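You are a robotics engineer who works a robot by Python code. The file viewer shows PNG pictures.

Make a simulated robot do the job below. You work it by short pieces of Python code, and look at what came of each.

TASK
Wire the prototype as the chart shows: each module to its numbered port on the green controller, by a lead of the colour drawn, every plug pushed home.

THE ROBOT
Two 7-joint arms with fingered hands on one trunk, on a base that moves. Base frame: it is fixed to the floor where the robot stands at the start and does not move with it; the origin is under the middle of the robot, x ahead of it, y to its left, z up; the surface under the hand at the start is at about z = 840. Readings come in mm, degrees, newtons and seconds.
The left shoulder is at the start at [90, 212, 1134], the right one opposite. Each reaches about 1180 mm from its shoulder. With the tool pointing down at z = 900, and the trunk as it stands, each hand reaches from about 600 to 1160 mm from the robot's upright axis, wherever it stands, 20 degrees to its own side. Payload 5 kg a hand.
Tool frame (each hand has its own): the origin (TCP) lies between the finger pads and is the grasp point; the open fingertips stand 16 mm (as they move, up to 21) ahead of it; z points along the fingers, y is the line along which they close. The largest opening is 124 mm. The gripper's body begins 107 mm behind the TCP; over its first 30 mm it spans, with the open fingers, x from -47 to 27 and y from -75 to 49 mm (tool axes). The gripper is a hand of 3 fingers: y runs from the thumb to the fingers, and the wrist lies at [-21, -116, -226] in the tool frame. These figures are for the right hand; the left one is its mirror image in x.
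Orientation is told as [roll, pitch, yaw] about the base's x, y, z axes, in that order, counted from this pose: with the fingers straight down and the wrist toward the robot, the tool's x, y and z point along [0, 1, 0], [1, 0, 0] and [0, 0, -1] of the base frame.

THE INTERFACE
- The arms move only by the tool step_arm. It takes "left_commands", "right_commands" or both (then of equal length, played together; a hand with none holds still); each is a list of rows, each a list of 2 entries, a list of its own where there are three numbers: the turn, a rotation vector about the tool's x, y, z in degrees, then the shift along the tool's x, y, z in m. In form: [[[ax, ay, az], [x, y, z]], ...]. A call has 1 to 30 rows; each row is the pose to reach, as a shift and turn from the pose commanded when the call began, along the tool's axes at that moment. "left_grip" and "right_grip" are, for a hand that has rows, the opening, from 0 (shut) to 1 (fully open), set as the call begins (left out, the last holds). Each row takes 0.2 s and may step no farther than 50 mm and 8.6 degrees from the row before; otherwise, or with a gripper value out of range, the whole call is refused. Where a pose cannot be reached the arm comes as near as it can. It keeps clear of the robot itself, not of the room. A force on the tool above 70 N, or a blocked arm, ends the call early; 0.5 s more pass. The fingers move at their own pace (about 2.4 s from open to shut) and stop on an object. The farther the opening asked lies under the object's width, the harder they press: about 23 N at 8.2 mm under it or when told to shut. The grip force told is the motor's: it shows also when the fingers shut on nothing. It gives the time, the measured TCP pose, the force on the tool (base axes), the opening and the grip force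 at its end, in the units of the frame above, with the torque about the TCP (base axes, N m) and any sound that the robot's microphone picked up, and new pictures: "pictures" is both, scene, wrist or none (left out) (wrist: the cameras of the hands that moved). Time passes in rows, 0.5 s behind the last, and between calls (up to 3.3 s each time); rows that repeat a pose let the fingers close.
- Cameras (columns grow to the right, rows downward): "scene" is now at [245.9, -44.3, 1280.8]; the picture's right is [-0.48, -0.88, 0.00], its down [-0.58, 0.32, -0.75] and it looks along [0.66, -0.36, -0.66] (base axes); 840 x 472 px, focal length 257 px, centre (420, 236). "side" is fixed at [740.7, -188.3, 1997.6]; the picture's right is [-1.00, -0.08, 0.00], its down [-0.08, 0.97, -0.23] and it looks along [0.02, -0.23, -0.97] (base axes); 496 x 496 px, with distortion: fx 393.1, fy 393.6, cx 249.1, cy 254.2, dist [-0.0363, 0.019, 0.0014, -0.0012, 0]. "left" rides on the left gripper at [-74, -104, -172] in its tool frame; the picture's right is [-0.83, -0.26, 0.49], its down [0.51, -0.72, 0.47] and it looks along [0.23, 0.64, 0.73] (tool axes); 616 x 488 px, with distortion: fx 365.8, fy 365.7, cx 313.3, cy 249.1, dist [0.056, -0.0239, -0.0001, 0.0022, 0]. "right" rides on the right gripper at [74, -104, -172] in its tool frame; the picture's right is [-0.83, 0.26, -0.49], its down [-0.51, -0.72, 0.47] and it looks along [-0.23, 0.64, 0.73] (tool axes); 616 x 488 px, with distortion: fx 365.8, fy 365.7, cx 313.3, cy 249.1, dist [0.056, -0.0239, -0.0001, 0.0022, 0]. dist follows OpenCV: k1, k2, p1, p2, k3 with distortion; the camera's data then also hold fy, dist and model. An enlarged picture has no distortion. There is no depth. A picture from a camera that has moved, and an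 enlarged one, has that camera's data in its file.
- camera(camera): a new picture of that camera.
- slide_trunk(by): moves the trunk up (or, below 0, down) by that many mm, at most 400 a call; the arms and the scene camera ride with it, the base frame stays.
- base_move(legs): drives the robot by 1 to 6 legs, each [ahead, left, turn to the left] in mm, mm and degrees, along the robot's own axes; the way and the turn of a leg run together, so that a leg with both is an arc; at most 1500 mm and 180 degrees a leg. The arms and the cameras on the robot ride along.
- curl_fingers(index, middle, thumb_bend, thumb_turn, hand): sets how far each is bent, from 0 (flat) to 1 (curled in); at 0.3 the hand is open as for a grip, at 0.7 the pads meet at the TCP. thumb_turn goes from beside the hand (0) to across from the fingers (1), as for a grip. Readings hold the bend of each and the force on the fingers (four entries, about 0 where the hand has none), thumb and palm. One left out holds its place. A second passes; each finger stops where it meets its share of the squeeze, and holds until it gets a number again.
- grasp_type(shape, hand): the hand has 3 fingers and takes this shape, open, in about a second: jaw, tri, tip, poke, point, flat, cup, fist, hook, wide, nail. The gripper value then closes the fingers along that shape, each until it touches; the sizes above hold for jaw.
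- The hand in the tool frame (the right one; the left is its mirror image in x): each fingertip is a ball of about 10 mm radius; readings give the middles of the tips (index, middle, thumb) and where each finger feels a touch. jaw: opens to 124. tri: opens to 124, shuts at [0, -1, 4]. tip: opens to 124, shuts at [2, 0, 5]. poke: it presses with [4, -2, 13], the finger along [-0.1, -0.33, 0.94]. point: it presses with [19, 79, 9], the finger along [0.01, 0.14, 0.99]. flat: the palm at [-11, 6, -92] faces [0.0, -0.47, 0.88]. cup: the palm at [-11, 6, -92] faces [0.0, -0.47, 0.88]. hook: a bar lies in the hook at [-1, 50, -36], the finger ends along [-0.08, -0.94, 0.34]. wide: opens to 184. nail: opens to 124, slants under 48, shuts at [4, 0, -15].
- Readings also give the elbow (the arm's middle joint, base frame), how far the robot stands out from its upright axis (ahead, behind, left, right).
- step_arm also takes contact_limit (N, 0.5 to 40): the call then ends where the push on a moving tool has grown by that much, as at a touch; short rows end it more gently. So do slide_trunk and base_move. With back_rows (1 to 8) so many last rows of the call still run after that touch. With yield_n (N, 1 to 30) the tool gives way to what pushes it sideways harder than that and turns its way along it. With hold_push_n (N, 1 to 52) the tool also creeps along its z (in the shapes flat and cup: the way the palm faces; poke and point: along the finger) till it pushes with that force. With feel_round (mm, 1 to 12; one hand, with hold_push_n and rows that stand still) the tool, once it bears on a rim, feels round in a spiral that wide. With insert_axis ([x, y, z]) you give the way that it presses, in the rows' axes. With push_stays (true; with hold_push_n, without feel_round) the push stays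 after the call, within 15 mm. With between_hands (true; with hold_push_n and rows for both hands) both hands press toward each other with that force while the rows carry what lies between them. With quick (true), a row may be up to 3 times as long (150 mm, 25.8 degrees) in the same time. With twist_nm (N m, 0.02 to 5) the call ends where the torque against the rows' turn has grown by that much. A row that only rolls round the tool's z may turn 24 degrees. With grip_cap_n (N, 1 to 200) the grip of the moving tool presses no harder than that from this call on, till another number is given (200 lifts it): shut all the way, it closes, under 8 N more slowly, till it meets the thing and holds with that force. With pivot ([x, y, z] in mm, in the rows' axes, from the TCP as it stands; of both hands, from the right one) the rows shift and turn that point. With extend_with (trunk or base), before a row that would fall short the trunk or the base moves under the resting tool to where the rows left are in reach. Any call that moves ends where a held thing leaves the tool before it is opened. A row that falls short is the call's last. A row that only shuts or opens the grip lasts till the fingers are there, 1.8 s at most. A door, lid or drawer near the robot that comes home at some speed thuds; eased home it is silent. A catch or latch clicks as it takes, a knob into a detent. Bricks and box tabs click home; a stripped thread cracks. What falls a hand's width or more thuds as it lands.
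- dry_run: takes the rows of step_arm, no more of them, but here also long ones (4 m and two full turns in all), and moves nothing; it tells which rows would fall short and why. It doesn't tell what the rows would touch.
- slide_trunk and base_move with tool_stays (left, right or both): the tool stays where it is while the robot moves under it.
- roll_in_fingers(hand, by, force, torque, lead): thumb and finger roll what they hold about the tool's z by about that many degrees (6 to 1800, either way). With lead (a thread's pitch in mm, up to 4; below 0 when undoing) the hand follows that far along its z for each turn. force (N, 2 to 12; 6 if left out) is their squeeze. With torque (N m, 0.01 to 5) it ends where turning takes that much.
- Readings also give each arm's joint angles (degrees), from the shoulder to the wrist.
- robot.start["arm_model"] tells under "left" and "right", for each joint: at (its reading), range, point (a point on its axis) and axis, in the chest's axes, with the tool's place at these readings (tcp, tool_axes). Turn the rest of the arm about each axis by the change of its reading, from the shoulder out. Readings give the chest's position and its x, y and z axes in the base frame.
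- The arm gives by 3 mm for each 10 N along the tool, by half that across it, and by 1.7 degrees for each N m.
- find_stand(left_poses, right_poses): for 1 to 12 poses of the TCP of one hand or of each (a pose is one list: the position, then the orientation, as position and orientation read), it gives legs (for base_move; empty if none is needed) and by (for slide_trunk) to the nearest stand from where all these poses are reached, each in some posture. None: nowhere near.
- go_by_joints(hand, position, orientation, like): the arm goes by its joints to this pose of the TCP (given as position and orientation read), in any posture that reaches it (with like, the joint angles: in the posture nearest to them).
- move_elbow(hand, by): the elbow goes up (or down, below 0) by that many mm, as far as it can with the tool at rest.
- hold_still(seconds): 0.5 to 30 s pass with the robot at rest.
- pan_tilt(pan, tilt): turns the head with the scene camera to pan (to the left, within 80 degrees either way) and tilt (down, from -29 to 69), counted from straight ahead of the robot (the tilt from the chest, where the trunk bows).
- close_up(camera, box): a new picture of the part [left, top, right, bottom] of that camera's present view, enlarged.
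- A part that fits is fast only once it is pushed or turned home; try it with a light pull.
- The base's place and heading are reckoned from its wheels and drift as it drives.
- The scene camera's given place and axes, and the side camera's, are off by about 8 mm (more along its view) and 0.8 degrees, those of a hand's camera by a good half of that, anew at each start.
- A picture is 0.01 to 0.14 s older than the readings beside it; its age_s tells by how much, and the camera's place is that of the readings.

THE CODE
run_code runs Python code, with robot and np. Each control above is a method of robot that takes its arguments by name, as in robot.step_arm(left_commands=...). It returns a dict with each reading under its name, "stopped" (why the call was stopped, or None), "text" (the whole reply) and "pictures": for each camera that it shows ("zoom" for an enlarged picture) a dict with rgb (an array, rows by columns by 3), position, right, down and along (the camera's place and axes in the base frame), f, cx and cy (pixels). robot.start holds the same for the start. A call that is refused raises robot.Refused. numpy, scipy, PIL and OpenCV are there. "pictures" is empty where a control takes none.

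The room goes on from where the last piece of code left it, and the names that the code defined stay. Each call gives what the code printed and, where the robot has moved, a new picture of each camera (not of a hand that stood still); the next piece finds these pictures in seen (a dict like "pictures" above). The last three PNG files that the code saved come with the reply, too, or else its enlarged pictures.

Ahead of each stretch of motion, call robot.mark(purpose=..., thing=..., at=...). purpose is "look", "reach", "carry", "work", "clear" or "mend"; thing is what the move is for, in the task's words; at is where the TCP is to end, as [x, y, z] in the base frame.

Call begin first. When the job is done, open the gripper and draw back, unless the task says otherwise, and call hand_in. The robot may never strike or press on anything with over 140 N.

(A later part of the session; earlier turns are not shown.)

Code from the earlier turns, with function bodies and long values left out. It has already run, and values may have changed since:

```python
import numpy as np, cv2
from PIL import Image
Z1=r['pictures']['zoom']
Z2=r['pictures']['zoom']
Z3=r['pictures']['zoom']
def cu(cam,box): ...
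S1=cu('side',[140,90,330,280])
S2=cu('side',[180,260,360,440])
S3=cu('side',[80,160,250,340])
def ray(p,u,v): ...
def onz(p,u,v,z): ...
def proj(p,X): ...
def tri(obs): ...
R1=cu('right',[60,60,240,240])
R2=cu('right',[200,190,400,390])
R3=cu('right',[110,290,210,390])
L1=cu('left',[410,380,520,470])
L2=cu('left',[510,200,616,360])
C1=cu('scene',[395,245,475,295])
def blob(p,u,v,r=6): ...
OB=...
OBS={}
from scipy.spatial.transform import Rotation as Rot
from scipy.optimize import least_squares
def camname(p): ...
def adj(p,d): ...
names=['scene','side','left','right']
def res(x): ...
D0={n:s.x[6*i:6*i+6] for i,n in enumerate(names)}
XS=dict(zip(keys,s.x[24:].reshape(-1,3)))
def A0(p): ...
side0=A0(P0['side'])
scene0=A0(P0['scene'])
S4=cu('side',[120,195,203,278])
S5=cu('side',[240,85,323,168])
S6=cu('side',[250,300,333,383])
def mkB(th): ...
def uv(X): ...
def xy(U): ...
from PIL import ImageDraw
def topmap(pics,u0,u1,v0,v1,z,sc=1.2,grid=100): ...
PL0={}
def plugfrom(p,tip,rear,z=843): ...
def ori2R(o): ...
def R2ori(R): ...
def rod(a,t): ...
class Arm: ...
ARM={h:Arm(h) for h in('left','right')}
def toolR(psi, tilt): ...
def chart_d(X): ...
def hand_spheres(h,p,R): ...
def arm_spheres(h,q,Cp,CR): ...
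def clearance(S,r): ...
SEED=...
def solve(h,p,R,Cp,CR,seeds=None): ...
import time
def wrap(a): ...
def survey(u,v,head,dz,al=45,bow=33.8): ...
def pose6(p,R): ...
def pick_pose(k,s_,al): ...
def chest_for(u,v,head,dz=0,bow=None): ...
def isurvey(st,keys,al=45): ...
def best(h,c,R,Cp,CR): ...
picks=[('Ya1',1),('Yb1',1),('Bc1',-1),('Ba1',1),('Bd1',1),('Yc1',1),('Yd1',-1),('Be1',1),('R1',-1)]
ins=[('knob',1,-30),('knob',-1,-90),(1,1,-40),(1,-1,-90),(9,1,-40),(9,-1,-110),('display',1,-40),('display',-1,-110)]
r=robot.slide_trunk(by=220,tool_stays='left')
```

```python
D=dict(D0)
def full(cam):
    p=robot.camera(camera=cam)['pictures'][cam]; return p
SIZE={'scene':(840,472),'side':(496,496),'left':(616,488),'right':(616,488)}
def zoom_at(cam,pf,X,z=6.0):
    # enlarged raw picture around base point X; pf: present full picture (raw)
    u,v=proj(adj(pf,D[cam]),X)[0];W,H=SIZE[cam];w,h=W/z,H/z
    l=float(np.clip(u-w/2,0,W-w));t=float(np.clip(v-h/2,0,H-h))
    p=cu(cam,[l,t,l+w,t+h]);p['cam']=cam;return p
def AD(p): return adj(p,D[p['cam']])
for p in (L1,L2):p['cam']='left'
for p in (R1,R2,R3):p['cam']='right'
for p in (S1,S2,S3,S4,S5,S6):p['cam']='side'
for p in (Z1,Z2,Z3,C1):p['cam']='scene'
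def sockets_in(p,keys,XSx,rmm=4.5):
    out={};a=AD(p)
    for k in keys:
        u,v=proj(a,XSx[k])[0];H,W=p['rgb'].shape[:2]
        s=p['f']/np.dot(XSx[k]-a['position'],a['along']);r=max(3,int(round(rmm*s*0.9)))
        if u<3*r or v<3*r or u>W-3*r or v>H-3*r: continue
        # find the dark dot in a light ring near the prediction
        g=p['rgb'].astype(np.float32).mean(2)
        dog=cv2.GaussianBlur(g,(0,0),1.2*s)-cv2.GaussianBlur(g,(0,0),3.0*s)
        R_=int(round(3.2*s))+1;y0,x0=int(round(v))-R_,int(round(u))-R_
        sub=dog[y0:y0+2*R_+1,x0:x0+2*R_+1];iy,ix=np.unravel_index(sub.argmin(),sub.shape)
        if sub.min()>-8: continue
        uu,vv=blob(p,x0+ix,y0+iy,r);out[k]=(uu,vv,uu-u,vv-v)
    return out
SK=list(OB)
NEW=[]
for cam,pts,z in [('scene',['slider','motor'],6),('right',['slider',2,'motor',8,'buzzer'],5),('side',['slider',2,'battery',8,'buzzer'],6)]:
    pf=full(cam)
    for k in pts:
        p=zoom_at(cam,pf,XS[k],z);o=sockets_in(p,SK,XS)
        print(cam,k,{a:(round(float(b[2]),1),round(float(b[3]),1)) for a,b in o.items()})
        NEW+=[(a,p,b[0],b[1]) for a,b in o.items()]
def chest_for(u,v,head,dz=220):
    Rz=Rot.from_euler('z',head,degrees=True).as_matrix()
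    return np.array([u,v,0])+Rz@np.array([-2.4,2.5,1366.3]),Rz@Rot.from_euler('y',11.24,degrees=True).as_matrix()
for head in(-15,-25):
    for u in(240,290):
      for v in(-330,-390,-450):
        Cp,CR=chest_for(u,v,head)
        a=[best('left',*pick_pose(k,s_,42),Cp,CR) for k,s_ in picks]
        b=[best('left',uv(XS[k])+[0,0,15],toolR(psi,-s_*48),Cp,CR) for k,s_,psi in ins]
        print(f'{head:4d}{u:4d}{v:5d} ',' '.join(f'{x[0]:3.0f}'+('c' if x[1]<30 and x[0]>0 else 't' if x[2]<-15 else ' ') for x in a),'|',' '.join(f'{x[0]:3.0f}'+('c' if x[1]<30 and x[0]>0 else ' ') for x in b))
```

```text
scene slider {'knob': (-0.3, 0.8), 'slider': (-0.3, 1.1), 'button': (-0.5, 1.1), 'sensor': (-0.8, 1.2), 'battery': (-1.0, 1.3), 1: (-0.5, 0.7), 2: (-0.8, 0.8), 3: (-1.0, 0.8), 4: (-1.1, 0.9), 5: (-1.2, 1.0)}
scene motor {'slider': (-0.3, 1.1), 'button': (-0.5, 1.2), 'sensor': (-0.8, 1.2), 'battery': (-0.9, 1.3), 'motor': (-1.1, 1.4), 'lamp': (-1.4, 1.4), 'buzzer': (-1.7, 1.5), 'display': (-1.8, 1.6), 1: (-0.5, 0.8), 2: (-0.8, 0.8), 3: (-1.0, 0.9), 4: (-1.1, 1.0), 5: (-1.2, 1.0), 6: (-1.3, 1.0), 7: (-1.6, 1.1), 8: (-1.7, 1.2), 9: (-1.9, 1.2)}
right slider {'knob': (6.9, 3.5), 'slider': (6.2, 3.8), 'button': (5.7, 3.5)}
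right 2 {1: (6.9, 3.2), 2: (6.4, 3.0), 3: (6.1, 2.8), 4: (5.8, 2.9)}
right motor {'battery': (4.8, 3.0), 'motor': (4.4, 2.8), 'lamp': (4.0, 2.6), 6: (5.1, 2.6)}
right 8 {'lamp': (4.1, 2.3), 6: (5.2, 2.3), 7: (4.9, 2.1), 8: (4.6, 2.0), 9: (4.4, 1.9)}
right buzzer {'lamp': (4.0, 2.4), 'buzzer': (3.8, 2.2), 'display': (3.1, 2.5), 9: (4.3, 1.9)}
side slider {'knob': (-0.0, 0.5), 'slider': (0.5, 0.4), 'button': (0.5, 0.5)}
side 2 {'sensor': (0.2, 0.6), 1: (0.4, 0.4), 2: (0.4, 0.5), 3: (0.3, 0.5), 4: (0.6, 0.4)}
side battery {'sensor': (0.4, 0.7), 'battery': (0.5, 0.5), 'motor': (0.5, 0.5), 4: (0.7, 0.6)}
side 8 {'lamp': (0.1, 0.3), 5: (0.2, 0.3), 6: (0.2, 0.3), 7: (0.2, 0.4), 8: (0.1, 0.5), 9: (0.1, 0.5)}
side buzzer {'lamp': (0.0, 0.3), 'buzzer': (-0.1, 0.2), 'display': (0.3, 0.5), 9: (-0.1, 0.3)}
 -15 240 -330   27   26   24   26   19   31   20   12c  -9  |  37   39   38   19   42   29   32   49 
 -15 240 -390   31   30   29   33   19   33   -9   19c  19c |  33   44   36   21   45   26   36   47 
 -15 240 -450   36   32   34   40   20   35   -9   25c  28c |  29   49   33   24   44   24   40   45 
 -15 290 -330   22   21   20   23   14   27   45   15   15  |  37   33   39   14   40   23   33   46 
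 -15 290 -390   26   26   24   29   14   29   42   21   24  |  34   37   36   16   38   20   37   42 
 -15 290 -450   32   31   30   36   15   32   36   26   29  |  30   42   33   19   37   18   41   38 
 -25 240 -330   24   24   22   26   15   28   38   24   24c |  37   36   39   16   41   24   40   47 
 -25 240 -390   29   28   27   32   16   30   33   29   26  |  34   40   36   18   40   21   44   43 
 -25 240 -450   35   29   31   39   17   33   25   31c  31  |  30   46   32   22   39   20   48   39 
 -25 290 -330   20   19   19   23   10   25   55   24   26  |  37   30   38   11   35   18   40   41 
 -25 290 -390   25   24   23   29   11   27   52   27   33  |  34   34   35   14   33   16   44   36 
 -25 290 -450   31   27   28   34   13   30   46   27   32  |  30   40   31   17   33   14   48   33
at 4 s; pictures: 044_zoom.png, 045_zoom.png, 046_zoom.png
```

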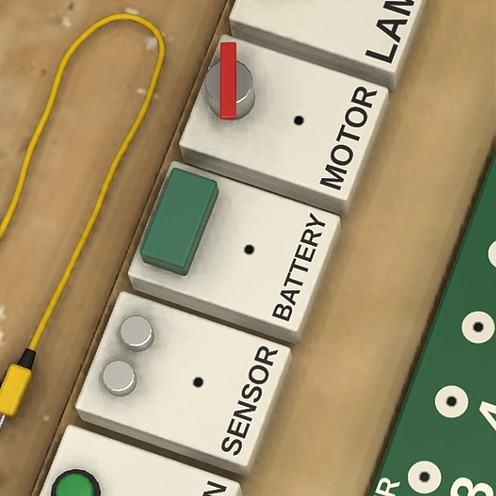

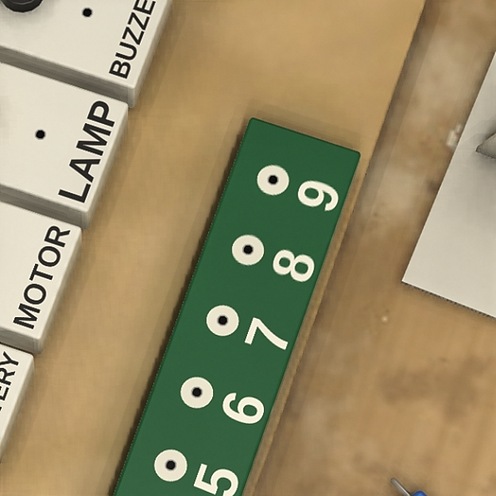

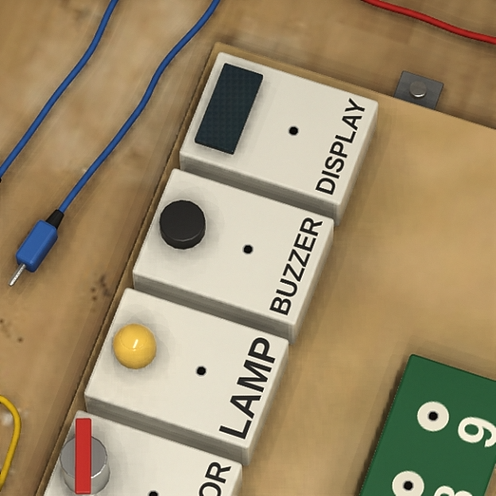

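```python
tgt=xy([260,-390,0])[:2]-np.array([2.9,-3.3]);th=np.radians(-40)
M=np.array([[np.sin(th)/th,-(1-np.cos(th))/th],[(1-np.cos(th))/th,np.sin(th)/th]])
leg=np.linalg.solve(M,tgt);print(leg)
robot.mark(purpose='reach',thing='first yellow lead (step up to the bench)',at=[858.6,-47.6,1126.5])
r=robot.base_move(legs=[[float(leg[0]),float(leg[1]),-40.0]],tool_stays='left');print(r['text'])
x=r['robot x, y, heading'];print('stand uv',uv([x[0],x[1],0]),x[2]+15)
if not r['stopped']:
    robot.mark(purpose='look',thing='the board and the leads',at=r['left_position'])
    r=robot.pan_tilt(pan=38,tilt=40)
ST=r
```

```text
[ 295.1  -371.24]
clock: 13.8
left_position: [865.0, -44.2, 1127.9]
left_orientation: [0.2, 0.1, -0.1]
left_wrist_force: [0.5, 0.4, -0.2]
left_ft_torque: [0.0, -0.01, -0.02]
left_gripper_width: 123.7
left_finger_force: 0.1
left_shape: jaw
left_bend: [0.3, 0.3, 0.3, 0.97]
left_finger forces: [0.0, 0.0, 0.1, 0.0, 0.0, 0.0]
left_fingertips: [[-7.9, 70.9, 4.6], [16.0, 71.7, 4.9], [-0.7, -72.2, 2.3]]
left_joint angles: [-8.5, 41.1, 67.9, 120.9, 44.8, -102.4, 11.2]
left_elbow: [445.5, 39.9, 1038.3]
right_position: [201.9, -1223.8, 1381.5]
right_orientation: [0.2, -0.1, -40.1]
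right_wrist_force: [0.8, -1.0, 0.4]
right_ft_torque: [0.0, 0.02, 0.02]
right_gripper_width: 123.8
right_finger_force: 0.0
right_shape: jaw
right_bend: [0.3, 0.3, 0.3, 0.97]
right_finger forces: [0.0, 0.0, 0.0, 0.0, 0.0, 0.1]
right_fingertips: [[8.2, 71.1, 4.6], [-15.2, 71.5, 4.6], [-0.1, -73.0, 1.7]]
right_joint angles: [28.8, 95.4, 9.0, 106.1, 92.1, -78.3, 17.2]
right_elbow: [-262.0, -986.9, 1419.6]
trunk travel left (down, up): [-545.0, 19.0]
robot x, y, heading: [152.6, -431.6, -40.3]
stands out: [642.0, 260.0, 841.0, 764.0]
chest position: [152.0, -436.1, 1366.9]
chest axes: [[0.7496, -0.6324, -0.1955], [0.6448, 0.7643, 0.0], [0.1494, -0.1261, 0.9807]]
head pan, tilt: [-28.8, 41.1]
stand uv [ 259.11 -377.4     0.  ] -25.299999999999997
at 16 s; pictures: scene, right, left, side
```

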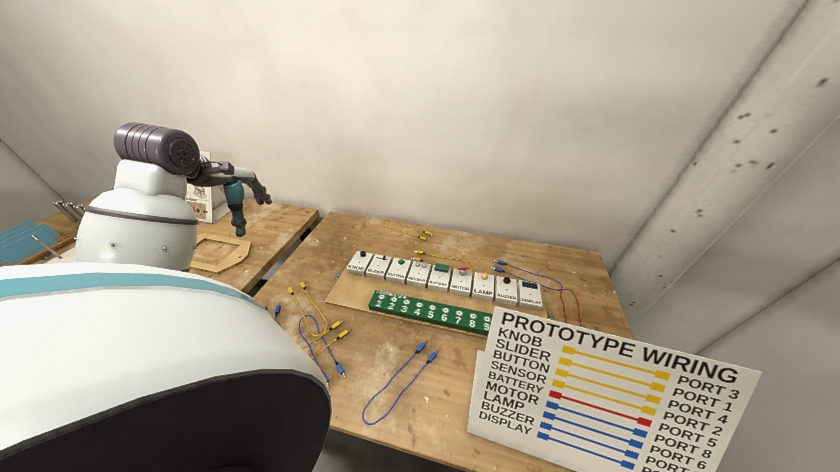

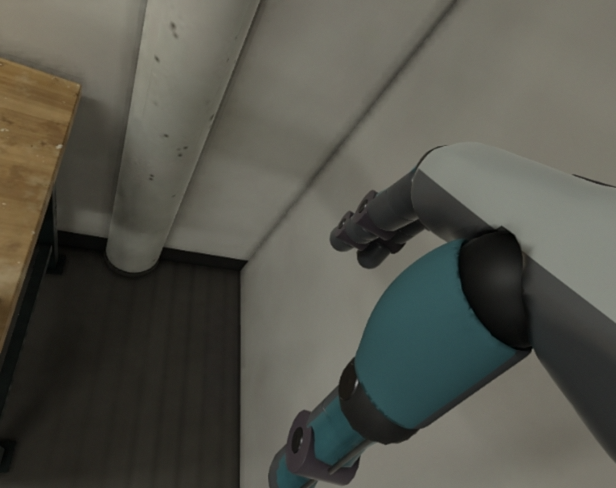

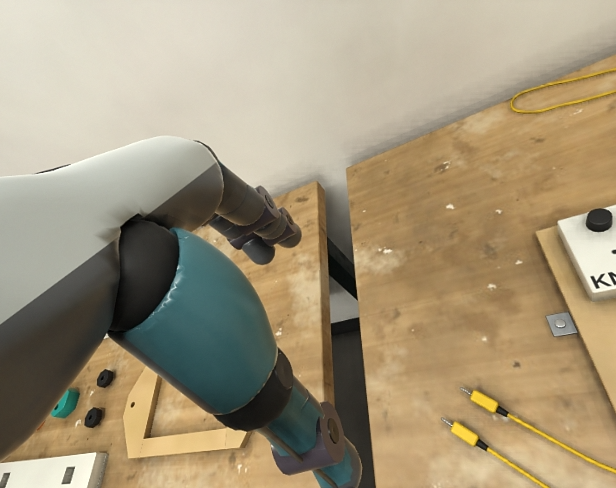

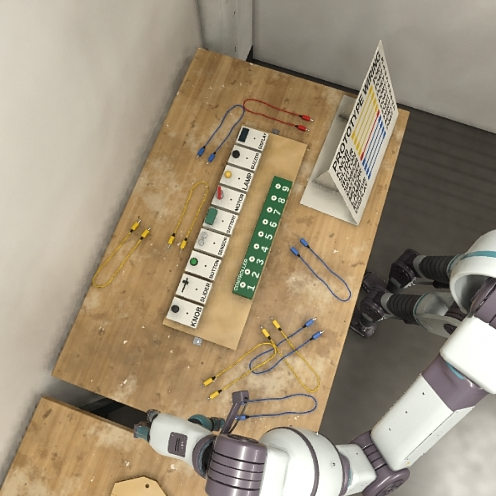

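```python
pfs=full('scene');pfl=full('left')
a=cu('scene',[335,240,475,319]);a['cam']='scene';N1=a
a=cu('scene',[420,255,560,334]);a['cam']='scene';N2=a
a=cu('left',[430,290,616,450]);a['cam']='left';N3=a
for p in (N1,N2):
    print({k:proj(AD(p),XS[k])[0].round(0).tolist() for k in SK})
print({k:proj(AD(N3),XS[k])[0].round(0).tolist() for k in ['screw','Ya1','Ya2']})
print(full('side')['position'],pfs['position'],uv(pfs['position']))
```

```text
{'knob': [128.0, 137.0], 'slider': [244.0, 157.0], 'button': [364.0, 178.0], 'sensor': [487.0, 199.0], 'battery': [613.0, 221.0], 'motor': [743.0, 244.0], 'lamp': [877.0, 267.0], 'buzzer': [1015.0, 291.0], 'display': [1157.0, 315.0], 1: [266.0, 343.0], 2: [340.0, 357.0], 3: [416.0, 372.0], 4: [493.0, 387.0], 5: [572.0, 403.0], 6: [652.0, 418.0], 7: [733.0, 434.0], 8: [816.0, 450.0], 9: [900.0, 467.0]}
{'knob': [-380.0, 47.0], 'slider': [-264.0, 67.0], 'button': [-144.0, 88.0], 'sensor': [-21.0, 110.0], 'battery': [105.0, 131.0], 'motor': [235.0, 154.0], 'lamp': [369.0, 177.0], 'buzzer': [507.0, 201.0], 'display': [649.0, 226.0], 1: [-242.0, 253.0], 2: [-168.0, 268.0], 3: [-92.0, 283.0], 4: [-15.0, 298.0], 5: [64.0, 313.0], 6: [144.0, 329.0], 7: [225.0, 344.0], 8: [308.0, 361.0], 9: [392.0, 377.0]}
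{'screw': [398.0, 135.0], 'Ya1': [102.0, 337.0], 'Ya2': [45.0, 432.0]}
[ 740.7 -188.3 1997.6] [ 286.3 -472.6 1532.1] [ 398.86 -382.4  1532.1 ]
at 16 s; pictures: 052_zoom.png, 053_zoom.png, 054_zoom.png
```

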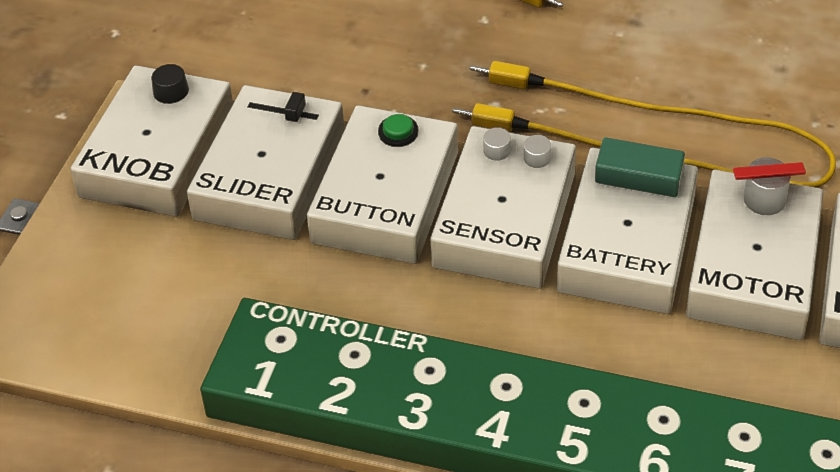

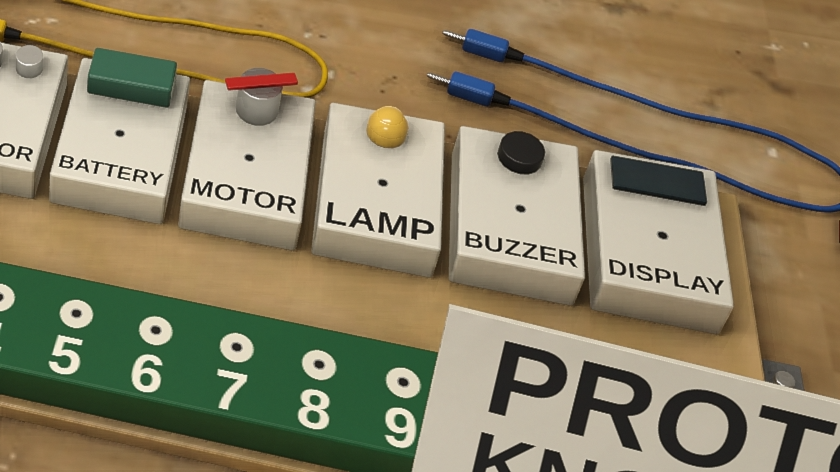

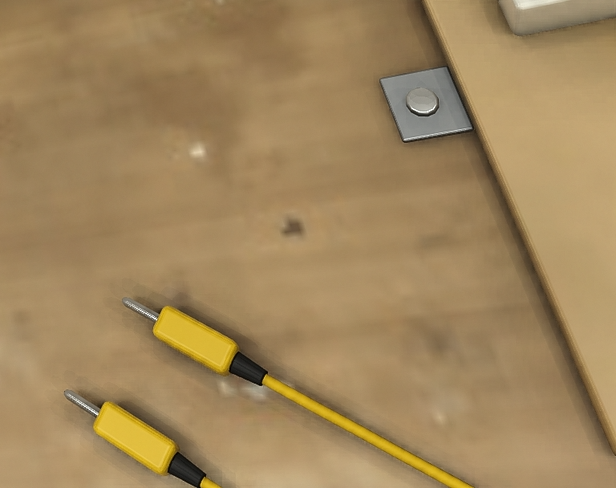

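```python
B0=mkB(np.radians(-15.0))
def meta(p,stand):
    q={k:v for k,v in p.items() if k!='rgb'};q['stand']=stand;return q
AOBS=[]
for k,l in OBS.items():
    for p,u,v in l:
        if k in ('Bc1','Bc2','Bd1','Bd2','Ya1','Ya2','screw'): AOBS.append((k,meta(p,0),u,v,2.0))
        else: AOBS.append((k,meta(p,0),u,v,0.7))
for k,p,u,v in NEW: AOBS.append((k,meta(p,0),u,v,0.7))
for p,l in [(N1,{'knob':(146,132),'slider':(261,154),'button':(380,176),'sensor':(502,199),'battery':(627,223),'motor':(757,247),1:(281,339),2:(355,355),3:(430,371),4:(506,387),5:(584,403),6:(663,420)}),
            (N2,{'lamp':(383,183),'buzzer':(521,209),'display':(662,235),7:(236,347),8:(319,365),9:(403,382)})]:
    for k,(u,v) in l.items(): AOBS.append((k,meta(p,1),*blob(p,u,v,7),0.7))
AOBS+=[('screw',meta(N3,1),423,100.5,1.5),('Ya1',meta(N3,1),124,301,1.5),('Ya2',meta(N3,1),66,394,1.5),('screw',meta(N1,1),19,211,2.0)]
PT={k:np.array(v)@B0 for k,v in XS.items()}
G={0:np.zeros(3),1:np.array([-5,15,0.])}
STAND=1
def stand_T(g):
    # U = Rm@X + t ; rotation about the board's middle
    c=np.array([800,-500,0.]);Rz=Rot.from_euler('z',g[2],degrees=True).as_matrix()
    return B0.T@Rz, B0.T@(c-Rz@c+np.array([g[0],g[1],0]))
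def cb(p,Dd=None,Gg=None,nu=None):
    Dd=Dd or D;Gg=Gg or G
    q=adj(p,Dd[p['cam']]+(nu if nu is not None else 0))
    Rm,t=stand_T(Gg[0] if p['cam']=='side' else Gg[p.get('stand',STAND)])
    q['position']=Rm@q['position']+t
    for a in('right','down','along'): q[a]=Rm@q[a]
    return q
def uv(X): Rm,t=stand_T(G[STAND]);return np.array(X,float)@Rm.T+t
def xy(U): Rm,t=stand_T(G[STAND]);return (np.array(U,float)-t)@Rm
def Ruv(R): return stand_T(G[STAND])[0]@R
def Rxy(R): return stand_T(G[STAND])[0].T@R
def posekey(p): return (p['cam'],p['stand'],tuple(np.round(p['position'],1)))
ZT=[]  # measured heights: (key,z,sigma)
def bundle(verbose=True):
    global D,G,PT,NU
    keys=sorted({o[0] for o in AOBS},key=str);stands=[s for s in G if s>0]
    pk=sorted({posekey(o[1]) for o in AOBS if o[1]['cam']!='side'})
    groups={}
    for o in AOBS: groups.setdefault((posekey(o[1]),o[1]['f'],o[1]['cx'],o[1]['cy']),[]).append(o)
    n0=24;n1=n0+3*len(stands);n2=n1+3*len(keys)
    def unpack(x):
        Dd={n:x[6*i:6*i+6] for i,n in enumerate(names)};Gg={0:np.zeros(3)};Gg.update({s:x[n0+3*i:n0+3*i+3] for i,s in enumerate(stands)})
        return Dd,Gg,dict(zip(keys,x[n1:n2].reshape(-1,3))),dict(zip(pk,x[n2:].reshape(-1,6)))
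    def res(x,parts=False):
        Dd,Gg,X,NUu=unpack(x);r=[]
        for gk,l in groups.items():
            q=cb(l[0][1],Dd,Gg,NUu.get(gk[0]))
            c=(np.array([X[o[0]] for o in l])-q['position'])@np.stack([q['right'],q['down'],q['along']],1)
            e=(c[:,:2]/c[:,2:]*q['f']+[q['cx'],q['cy']]-np.array([o[2:4] for o in l]))/np.array([o[4] for o in l])[:,None]
            r.append(e.ravel())
        if parts: return r
        for n in names:
            s=(5,0.5) if n in('scene','side') else (2.7,0.27)
            r+=[Dd[n][:3]/s[0],Dd[n][3:]/s[1]]
        for v in NUu.values(): r+=[v[:3]/0.35,v[3:]/0.07]
        for grp in([k for k in SK if isinstance(k,str)],[k for k in SK if not isinstance(k,str)]):
            zs=np.array([X[k][2] for k in grp]);r.append((zs-zs.mean())/0.1)
        for k,z,sg in ZT: r.append([(X[k][2]-z)/sg])
        return np.concatenate(r)
    x0=np.concatenate([D[n] for n in names]+[G[s] for s in stands]+[PT[k] for k in keys]+[np.zeros(6*len(pk))])
    s=least_squares(res,x0,loss='soft_l1',f_scale=2.0,max_nfev=25)
    D,G,X,NU=unpack(s.x);PT.update(X)
    cov=np.linalg.inv(s.jac.T@s.jac);sd=np.sqrt(np.diag(cov))
    if verbose:
        print('rms',np.sqrt(np.mean(s.fun**2)).round(2));print(D,G);print('sd left',sd[12:18],'sd G',sd[n0:n1],'sd pt',sd[n1:n1+3])
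        print({k:PT[k].round(1).tolist() for k in keys})
        print('nu max',np.abs(np.array(list(NU.values()))).max(0))
t=time.time();bundle();print(time.time()-t)
```

```text
rms 0.31
{'scene': array([-2.25, -0.49, -6.84, -0.24,  0.15, -0.11]), 'side': array([ 2.08, -3.38,  3.01, -0.29,  0.2 ,  0.04]), 'left': array([ 3.32, -0.68, -0.18, -0.07,  0.16, -0.36]), 'right': array([-3.42, -2.15, -1.16,  0.01, -0.21, -0.2 ])} {0: array([0., 0., 0.]), 1: array([-1.45, 11.2 ,  0.94])}
sd left [2.43 2.17 2.07 0.24 0.25 0.25] sd G [1.   0.91 0.09] sd pt [1.99 1.95 2.59]
{1: [834.3, -150.8, 878.4], 2: [834.3, -190.9, 878.4], 3: [834.3, -231.0, 878.4], 4: [834.3, -271.1, 878.4], 5: [834.4, -311.2, 878.3], 6: [834.4, -351.3, 878.4], 7: [834.4, -391.3, 878.4], 8: [834.4, -431.4, 878.4], 9: [834.4, -471.5, 878.4], 'Bc1': [602.9, -137.0, 845.0], 'Bc2': [570.1, -108.3, 846.7], 'Bd1': [746.1, -316.1, 846.8], 'Bd2': [727.4, -351.3, 846.5], 'Ya1': [852.8, 155.1, 843.7], 'Ya2': [824.4, 182.2, 843.1], 'battery': [954.4, -311.1, 878.6], 'button': [954.4, -166.8, 878.6], 'buzzer': [954.5, -527.4, 878.6], 'display': [954.5, -599.5, 878.6], 'knob': [954.4, -22.5, 878.6], 'lamp': [954.5, -455.3, 878.6], 'motor': [954.4, -383.2, 878.6], 'screw': [904.2, 41.3, 845.8], 'sensor': [954.4, -238.9, 878.6], 'slider': [954.4, -94.7, 878.6]}
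nu max [0.16 0.05 0.04 0.02 0.08 0.04]
3.5883288383483887
at 16 s; pictures: none, as the robot has not moved
```

```python
from scipy import ndimage as ndi
for p in (L1,L2,R1,R2,R3,S1,S2,S3,S4,S5,S6,Z1,Z2,Z3,C1): p['stand']=0
def cmask(rgb,col):
    a=rgb.astype(float)+1;r,g,b=a[...,0],a[...,1],a[...,2]
    if col=='Y': s=np.minimum((0.40-b/r)*4,(g/r-0.55)*4); s=np.where(r>70,s,-1)
    if col=='B': s=(b/r-1.25); s=np.where(b>40,s,-1)
    if col=='R': s=(0.47-g/r)*4; s=np.where(r>50,s,-1)
    return ndi.gaussian_filter(np.clip(s,-1,1),0.7)>0
def body_contour(p,col,u,v):
    m=cmask(p['rgb'],col);m=ndi.binary_fill_holes(ndi.binary_closing(m,iterations=1));m=ndi.binary_opening(m,iterations=1)
    lab,n=ndi.label(m);H,W=m.shape
    ys,xs=np.nonzero(m);i=np.argmin((xs-u)**2+(ys-v)**2);mm=(lab==lab[ys[i],xs[i]])
    c=max(cv2.findContours(mm.astype(np.uint8),cv2.RETR_EXTERNAL,cv2.CHAIN_APPROX_NONE)[0],key=len)[:,0,:].astype(float)
    return c
ANG=np.radians(np.arange(0,360,10));DIRS=np.stack([np.cos(ANG),np.sin(ANG)],1)
CORN=np.array([[a,b,c] for a in(-1,1) for b in(-1,1) for c in(-1,1)],float)
def pj(q,X):
    c=(np.atleast_2d(X)-q['position'])@np.stack([q['right'],q['down'],q['along']],1)
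    return c[:,:2]/c[:,2:]*q['f']+[q['cx'],q['cy']],c[:,2]
def support(q,c,Rp,dim,rr):
    P,z=pj(q,c+(CORN*(np.array(dim)/2-rr))@Rp.T)
    cen=pj(q,c)[0][0];n=(cen-[q['cx'],q['cy']])/q['f']
    k=np.sqrt(1+(DIRS@n)**2)
    return (P@DIRS.T).max(0)+rr*q['f']/z.mean()*k
def lying(th,roll=0,pitch=0): return Rot.from_euler('xyz',[roll,pitch,th],degrees=True).as_matrix()
N3['stand']=1;N1['stand']=1;N2['stand']=1
items={'Bc1':('B',[(C1,465,205),(S6,353,135)]),'Bc2':('B',[(C1,390,320),(S6,397,211)]),'Ya1':('Y',[(L1,340,160),(N3,195,340),(Z3,163,82)]),'Ya2':('Y',[(L1,235,335),(N3,135,437),(Z3,126,109)]),
'Bd1':('B',[(R3,280,158),(Z3,722,87)]),'Bd2':('B',[(R3,328,303),(Z3,773,95)])}
data=[]
for k,(col,l) in items.items():
    for p,u,v in l: data.append((k,cb(p),(body_contour(p,col,u,v)@DIRS.T).max(0)+0.5))
ks=list(items)
def res(x):
    r=[]
    for i,(k,q,h) in enumerate(data):
        j=ks.index(k);y=x[4+4*j:8+4*j];off=x[4+4*len(ks)+2*i:][:2]
        r.append(support(q,y[:3],lying(y[3]),x[:3],x[3])+DIRS@off-h);r.append(off/3)
    return np.concatenate(r)
x0=np.r_[26,12,12,1.5,np.concatenate([np.r_[PL0[k]['tip']-26*PL0[k]['d']+[-3,0,3],PL0[k]['th']] for k in ks]),np.zeros(2*len(data))]
s=least_squares(res,x0,loss='soft_l1');print(s.x[:4],np.sqrt(np.mean(s.fun**2)));print(s.x[4:4+4*len(ks)].reshape(-1,4))
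for j,k in enumerate(ks): print(k,np.linalg.norm(PT[k]-s.x[4+4*j:7+4*j]).round(2))
```

```text
[25.65 11.88  9.92  2.44] 0.7850419103736397
[[ 617.89 -114.93  846.43 -124.31]
 [ 586.3   -87.19  848.25 -127.03]
 [ 834.34  133.05  856.83   52.33]
 [ 806.84  160.1   853.49   51.44]
 [ 724.81 -302.13  843.35  -28.55]
 [ 706.85 -337.65  840.33  -29.34]]
Bc1 26.7
Bc2 26.69
Ya1 31.58
Ya2 30.02
Bd1 25.71
Bd2 25.48
at 16 s; pictures: none, as the robot has not moved
```

```python
EDG=[(i,j) for i in range(8) for j in range(i) if np.abs(CORN[i]-CORN[j]).sum()==2]
def crop(p,u,v,w,sc,cont=None,boxes=(),pts=()):
    im=Image.fromarray(p['rgb']).crop((int(u-w),int(v-w),int(u+w),int(v+w))).resize((int(2*w*sc),)*2,Image.BICUBIC);d=ImageDraw.Draw(im)
    f=lambda P:[((x-int(u-w)+0.5)*sc,(y-int(v-w)+0.5)*sc) for x,y in P]
    if cont is not None: d.line(f(cont),fill=(255,0,255))
    for P in boxes:
        for i,j in EDG: d.line(f(P[[i,j]]),fill=(0,255,0))
    for P,c in pts:
        for x,y in f(np.atleast_2d(P)): d.line([(x-5,y),(x+5,y)],fill=c);d.line([(x,y-5),(x,y+5)],fill=c)
    return im
def sheet(ims,name,cols=3):
    w=max(i.width for i in ims);h=max(i.height for i in ims);rows=(len(ims)+cols-1)//cols
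    S=Image.new('RGB',(w*min(cols,len(ims)),h*rows))
    for n,i in enumerate(ims): S.paste(i,((n%cols)*w,(n//cols)*h))
    S.save(name)
ims=[]
for k,p,u,v,w in [('Bc2',C1,390,320,120),('Bc1',C1,465,205,120),('Ya1',L1,340,160,140),('Bd2',R3,328,303,120),('Bc2',S6,397,211,60),('Ya1',Z3,163,82,40)]:
    q=cb(p);th=s.x[7+4*ks.index(k)];Rp=lying(th);c=PT[k]-26*Rp[:,0];c[2]=846
    ims.append(crop(p,u,v,w,210/w,body_contour(p,items[k][0],u,v),[pj(q,c+(CORN*[13,6,6])@Rp.T)[0]]))
sheet(ims,'o.png')
```

```text
at 16 s; pictures: o.png
```

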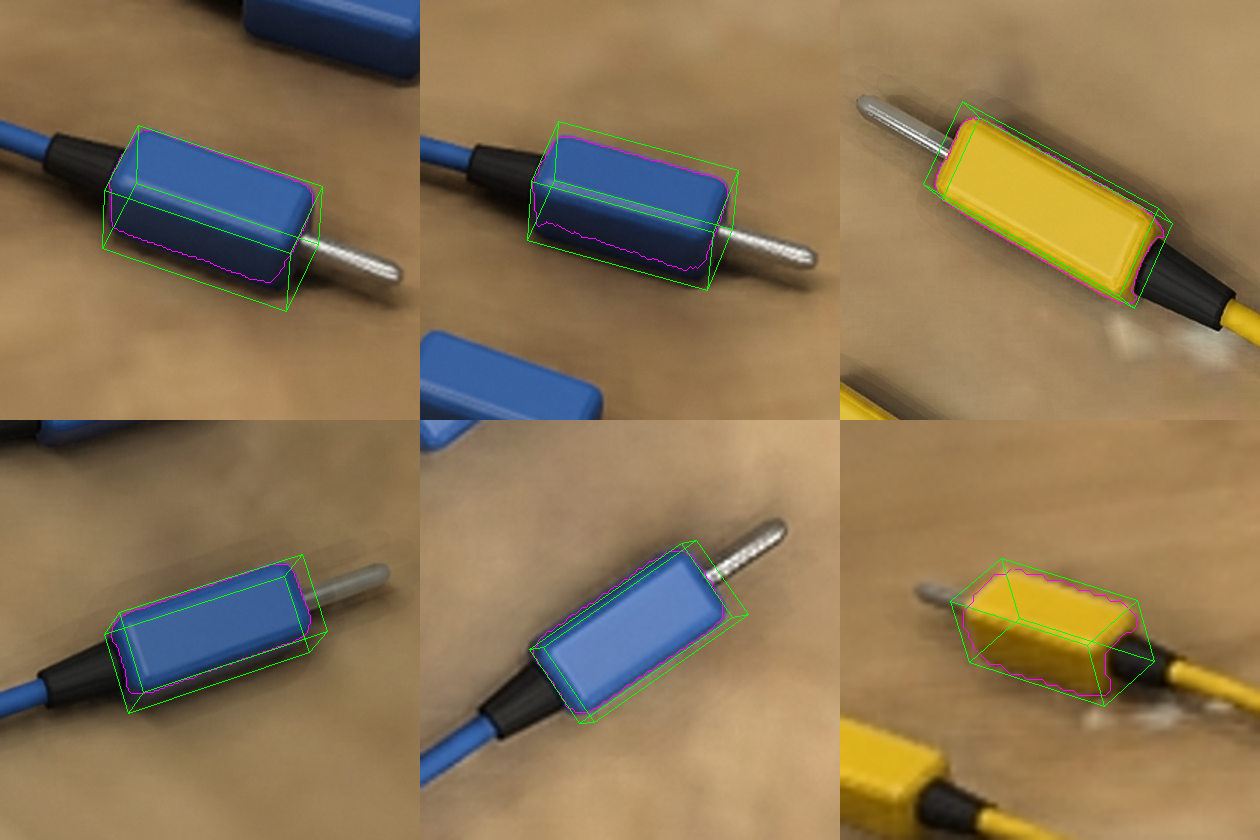

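```python
from scipy.spatial.transform import Slerp
HAND='left';ZTAB=840.0
def cur(h=None):
    h=h or HAND
    return uv(ST[h+'_position']),Ruv(ori2R(ST[h+'_orientation']))
def chest(): return uv(ST['chest position']),Ruv(np.array(ST['chest axes']).T)
def smooth(x): x=np.clip(x,0,1);return x*x*(3-2*x)
def plan(way,start=None,v=42,w=7.5,blend=60,nmax=30,ramp=2.0):
    # way: [(pos,R)...] in the board frame; corners are rounded
    W=[start or cur()]+list(way);P=[];Q=[]
    for (p0,Ra),(p1,Rb) in zip(W[:-1],W[1:]):
        rv=Rot.from_matrix(Ra.T@Rb).as_rotvec();n=max(2,int(max(np.linalg.norm(np.array(p1)-p0),np.degrees(np.linalg.norm(rv))*5)))
        f=np.arange(n)/n;P.append(np.array(p0)+f[:,None]*(np.array(p1)-p0));Q.append((Rot.from_matrix(Ra)*Rot.from_rotvec(f[:,None]*rv)).as_quat())
    P=np.vstack(P+[np.array(W[-1][0],float)[None]]);Q=np.vstack(Q+[Rot.from_matrix(W[-1][1]).as_quat()[None]])
    for i in range(1,len(Q)):
        if Q[i]@Q[i-1]<0:Q[i]*=-1
    if len(W)>2 and blend:
        N=len(P);idx=np.arange(N);h=np.minimum(blend//2,np.minimum(idx,N-1-idx)//2+0)
        def sm(A):
            C=np.vstack([np.zeros((1,A.shape[1])),np.cumsum(A,0)]);return (C[idx+h+1]-C[idx-h])/(2*h+1)[:,None]
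        P=sm(P);Q=sm(Q)
    Rr=Rot.from_quat(Q);dp=np.linalg.norm(np.diff(P,axis=0),axis=1);da=np.degrees((Rr[:-1].inv()*Rr[1:]).magnitude())
    s=np.r_[0,np.cumsum(np.maximum(dp/v,da/w)+1e-9)];T=s[-1]
    n=int(np.ceil(T+min(ramp,max(T,0.5))));n=max(n,2)
    if n>nmax and (T/(nmax-1))*max(v/49,w/8.4)<1: n=nmax;ramp=1.0
    k=np.arange(n)+0.5;sp=np.minimum(1,np.minimum(k,n-k)/max(ramp,1e-6));c=np.cumsum(sp);c=c/c[-1]*T
    ii=np.interp(c,s,np.arange(len(s)));sl=Slerp(np.arange(len(s)),Rr)
    return [(np.array([np.interp(i,np.arange(len(s)),P[:,a]) for a in range(3)]),sl(min(i,len(s)-1)).as_matrix()) for i in ii]
def torows(poses,base=None):
    p0,Ra=base or cur()
    return [[np.degrees(Rot.from_matrix(Ra.T@R).as_rotvec()).round(3).tolist(),(Ra.T@(p-p0)/1000).round(6).tolist()] for p,R in poses]
def brief(r=None):
    r=r or ST;p,R=cur();h=HAND
    print('t',r['clock'],'stop:',r['stopped'],'| tcp',p.round(1),'F',Ruv(np.array(r[h+'_wrist_force'])).round(1),'w',r[h+'_gripper_width'],'gf',r[h+'_finger_force'],'| q',r[h+'_joint angles'],'elbow',uv(r[h+'_elbow']).round(0))
    std=('clock','left_','right_','trunk travel','robot x','stands out','chest','head pan')
    for l in r['text'].split('\n'):
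        if not l.startswith(std): print('   ',l)
def follow(poses,q=None,mid=0.0):
    Cp,CR=chest();q=np.radians(ST[HAND+'_joint angles']) if q is None else q;out=[]
    for p,R in poses:
        q,ok=ARM[HAND].ik(CR.T@(p-Cp),CR.T@R,q,it=25,mid=mid)
        S,r,P=arm_spheres(HAND,q,Cp,CR);S2_,r2=hand_spheres(HAND,p,R)
        out.append((ok,np.degrees(np.minimum(q-ARM[HAND].lim[:,0],ARM[HAND].lim[:,1]-q).min()),clearance(S,r),clearance(S2_,r2),q,P[3]))
    return out
def check(poses,show=True):
    o=follow(poses)
    print(len(poses),'rows; model ok',all(a[0] for a in o),'margin',round(min(a[1] for a in o)),'arm clr(chart,table,wall)',np.min([a[2] for a in o],0).round(0),'hand clr',np.min([a[3] for a in o],0).round(0),'end q',np.degrees(o[-1][4]).round(0),'elbow',o[-1][5].round(0))
    sub=poses if len(poses)<=30 else [poses[i] for i in np.linspace(0,len(poses)-1,30).round().astype(int)]
    r=robot.dry_run(**{HAND+'_commands':torows(sub)});print('dry:',r['text']);return r
def run(poses,grip=None,**kw):
    global ST
    while poses:
        part,poses=poses[:30],poses[30:]
        a={HAND+'_commands':torows(part)}
        if grip is not None:a[HAND+'_grip']=float(grip)
        ST=robot.step_arm(**a,**kw);grip=None
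        if ST['stopped']:break
    brief();return ST
def mark(purpose,thing,p): robot.mark(purpose=purpose,thing=thing,at=[round(float(a),1) for a in xy(p)])
def tips(): return np.array(ST[HAND+'_fingertips'])
Rp=lying(52);cYa1=PT['Ya1']-26.5*Rp[:,0];cYa1[2]=846
Rg=toolR(52-90,45)
pre=cYa1+[0,0,50]-Rg@[-2,0,5]
ps=plan([(pre,Rg)]);r=check(ps);print(r.keys())
```

```text
12 rows; model ok True margin 14 arm clr(chart,table,wall) [419. 154. 515.] hand clr [469.  74. 391.] end q [-30.  24.  45. 123.  31. -45. -43.] elbow [ 215.  112. 1026.]
dry: every row is in reach
left fingertips at the last pose, as now bent (base frame): [[888.0, -159.0, 893.0], [903.0, -149.0, 910.0], [808.0, -40.0, 900.0]]
dict_keys(['stopped', 'text', 'every row is in reach', 'left fingertips at the last pose, as now bent (base frame)', 'pictures'])
at 16 s; pictures: scene, side
```

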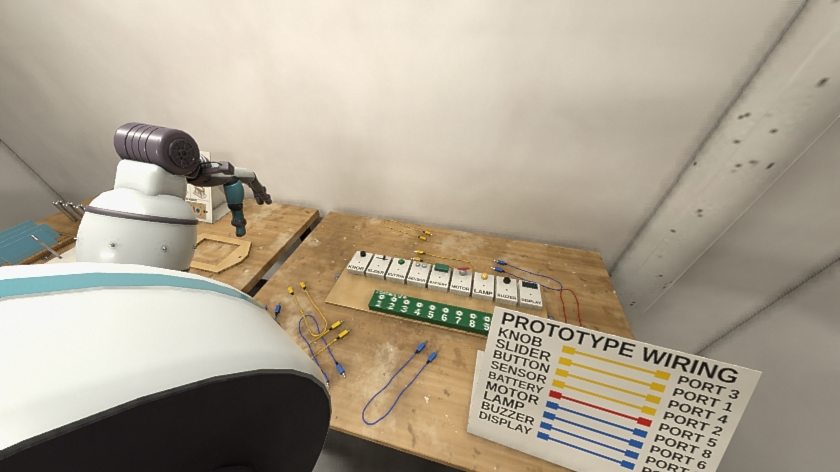

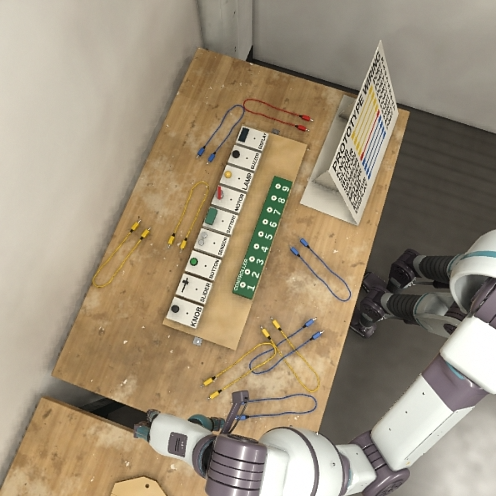

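```python
mark('reach','first yellow lead, first plug',pre)
ST=robot.grasp_type(shape='tip',hand='left');print(tips(),ST['left_bend'])
run(plan([(pre,Rg)],v=35,w=6.5),grip=21/124);print(tips(),ST['left_bend'])
```

```text
[[ -0.5  71.8   3.5]
 [ 12.6  -4.  -54.6]
 [ -0.7 -72.2   2.3]] [0.31, 0.92, 0.3, 0.97]
t 19.7 stop: None | tcp [833.  134.6 900.7] F [-0.4 -0.3 -0.2] w 20.0 gf 0.0 | q [-30.7, 24.9, 44.8, 123.6, 31.1, -45.3, -42.6] elbow [ 214.  115. 1028.]
    left joints allow a turn about the tool's z of: [280.0, -40.0]
[[ -2.4  19.7   4.3]
 [ 13.   -4.4 -55.9]
 [ -0.2 -21.7   3.8]] [0.62, 0.93, 0.64, 1.0]
at 20 s; pictures: scene, left, side
```

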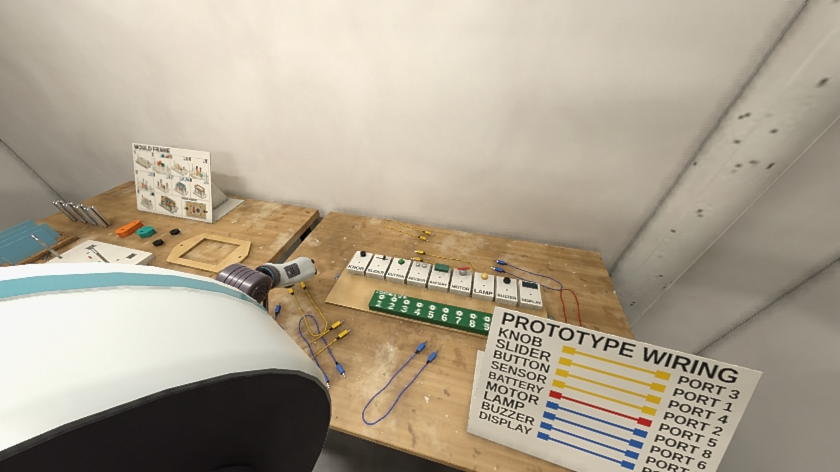

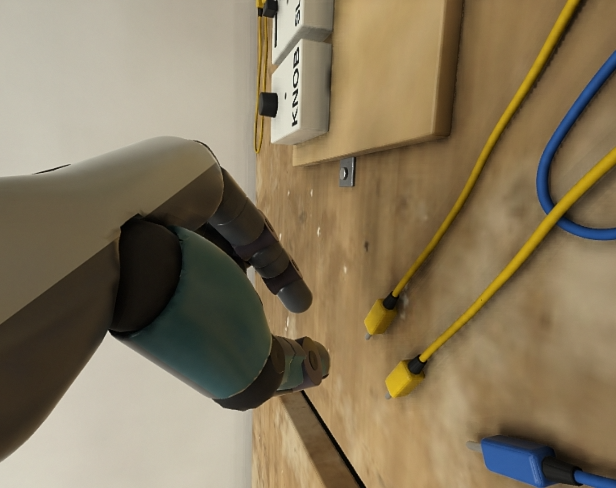

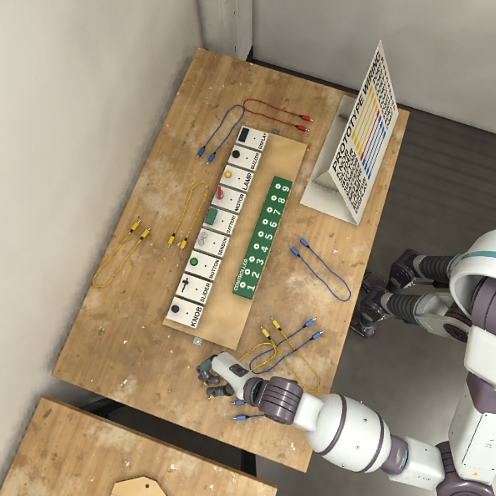

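```python
def Z(cam,box):
    p=cu(cam,box);p['cam']=cam;p['stand']=STAND;return p
H1=Z('left',[260,265,450,415]);H2=Z('left',[250,70,400,190])
def overlay(p,pts=(),circ=(),boxes=(),sc=1.5):
    q=cb(p);im=Image.fromarray(p['rgb']).resize((int(p['rgb'].shape[1]*sc),int(p['rgb'].shape[0]*sc)),Image.BICUBIC);d=ImageDraw.Draw(im)
    f=lambda P:[((x+0.5)*sc,(y+0.5)*sc) for x,y in P]
    for X in pts:
        x,y=f(pj(q,X)[0])[0];d.line([(x-6,y),(x+6,y)],fill=(255,0,255));d.line([(x,y-6),(x,y+6)],fill=(255,0,255))
    for X,r in circ:
        n=X-q['position'];n/=np.linalg.norm(n);a=np.cross(n,[0,0,1]);a/=np.linalg.norm(a);b=np.cross(n,a)
        t=np.linspace(0,2*np.pi,60);d.line(f(pj(q,X+r*(np.cos(t)[:,None]*a+np.sin(t)[:,None]*b))[0]),fill=(0,255,255))
    for c,Rp in boxes:
        P=pj(q,c+(CORN*[13,6,6])@Rp.T)[0]
        for i,j in EDG: d.line(f(P[[i,j]]),fill=(0,255,0))
        d.line(f(pj(q,[c+13*Rp[:,0],c+26.7*Rp[:,0]])[0]),fill=(255,0,0));d.line(f(pj(q,[c-13*Rp[:,0],c-23*Rp[:,0]])[0]),fill=(255,0,0))
    return im
p,R=cur();T=tips()
cYa2=PT['Ya2']-26.5*lying(51.4)[:,0];cYa2[2]=846
overlay(H1,[PT['Ya1'],PT['Ya2']],[(p+R@T[0],10),(p+R@T[2],10)],[(cYa1,lying(52)),(cYa2,lying(51.4))],sc=2).save('a.png')
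overlay(H2,[PT['knob'],PT['screw']],sc=1.5).save('b.png')
```

```text
at 20 s; pictures: a.png, b.png
```

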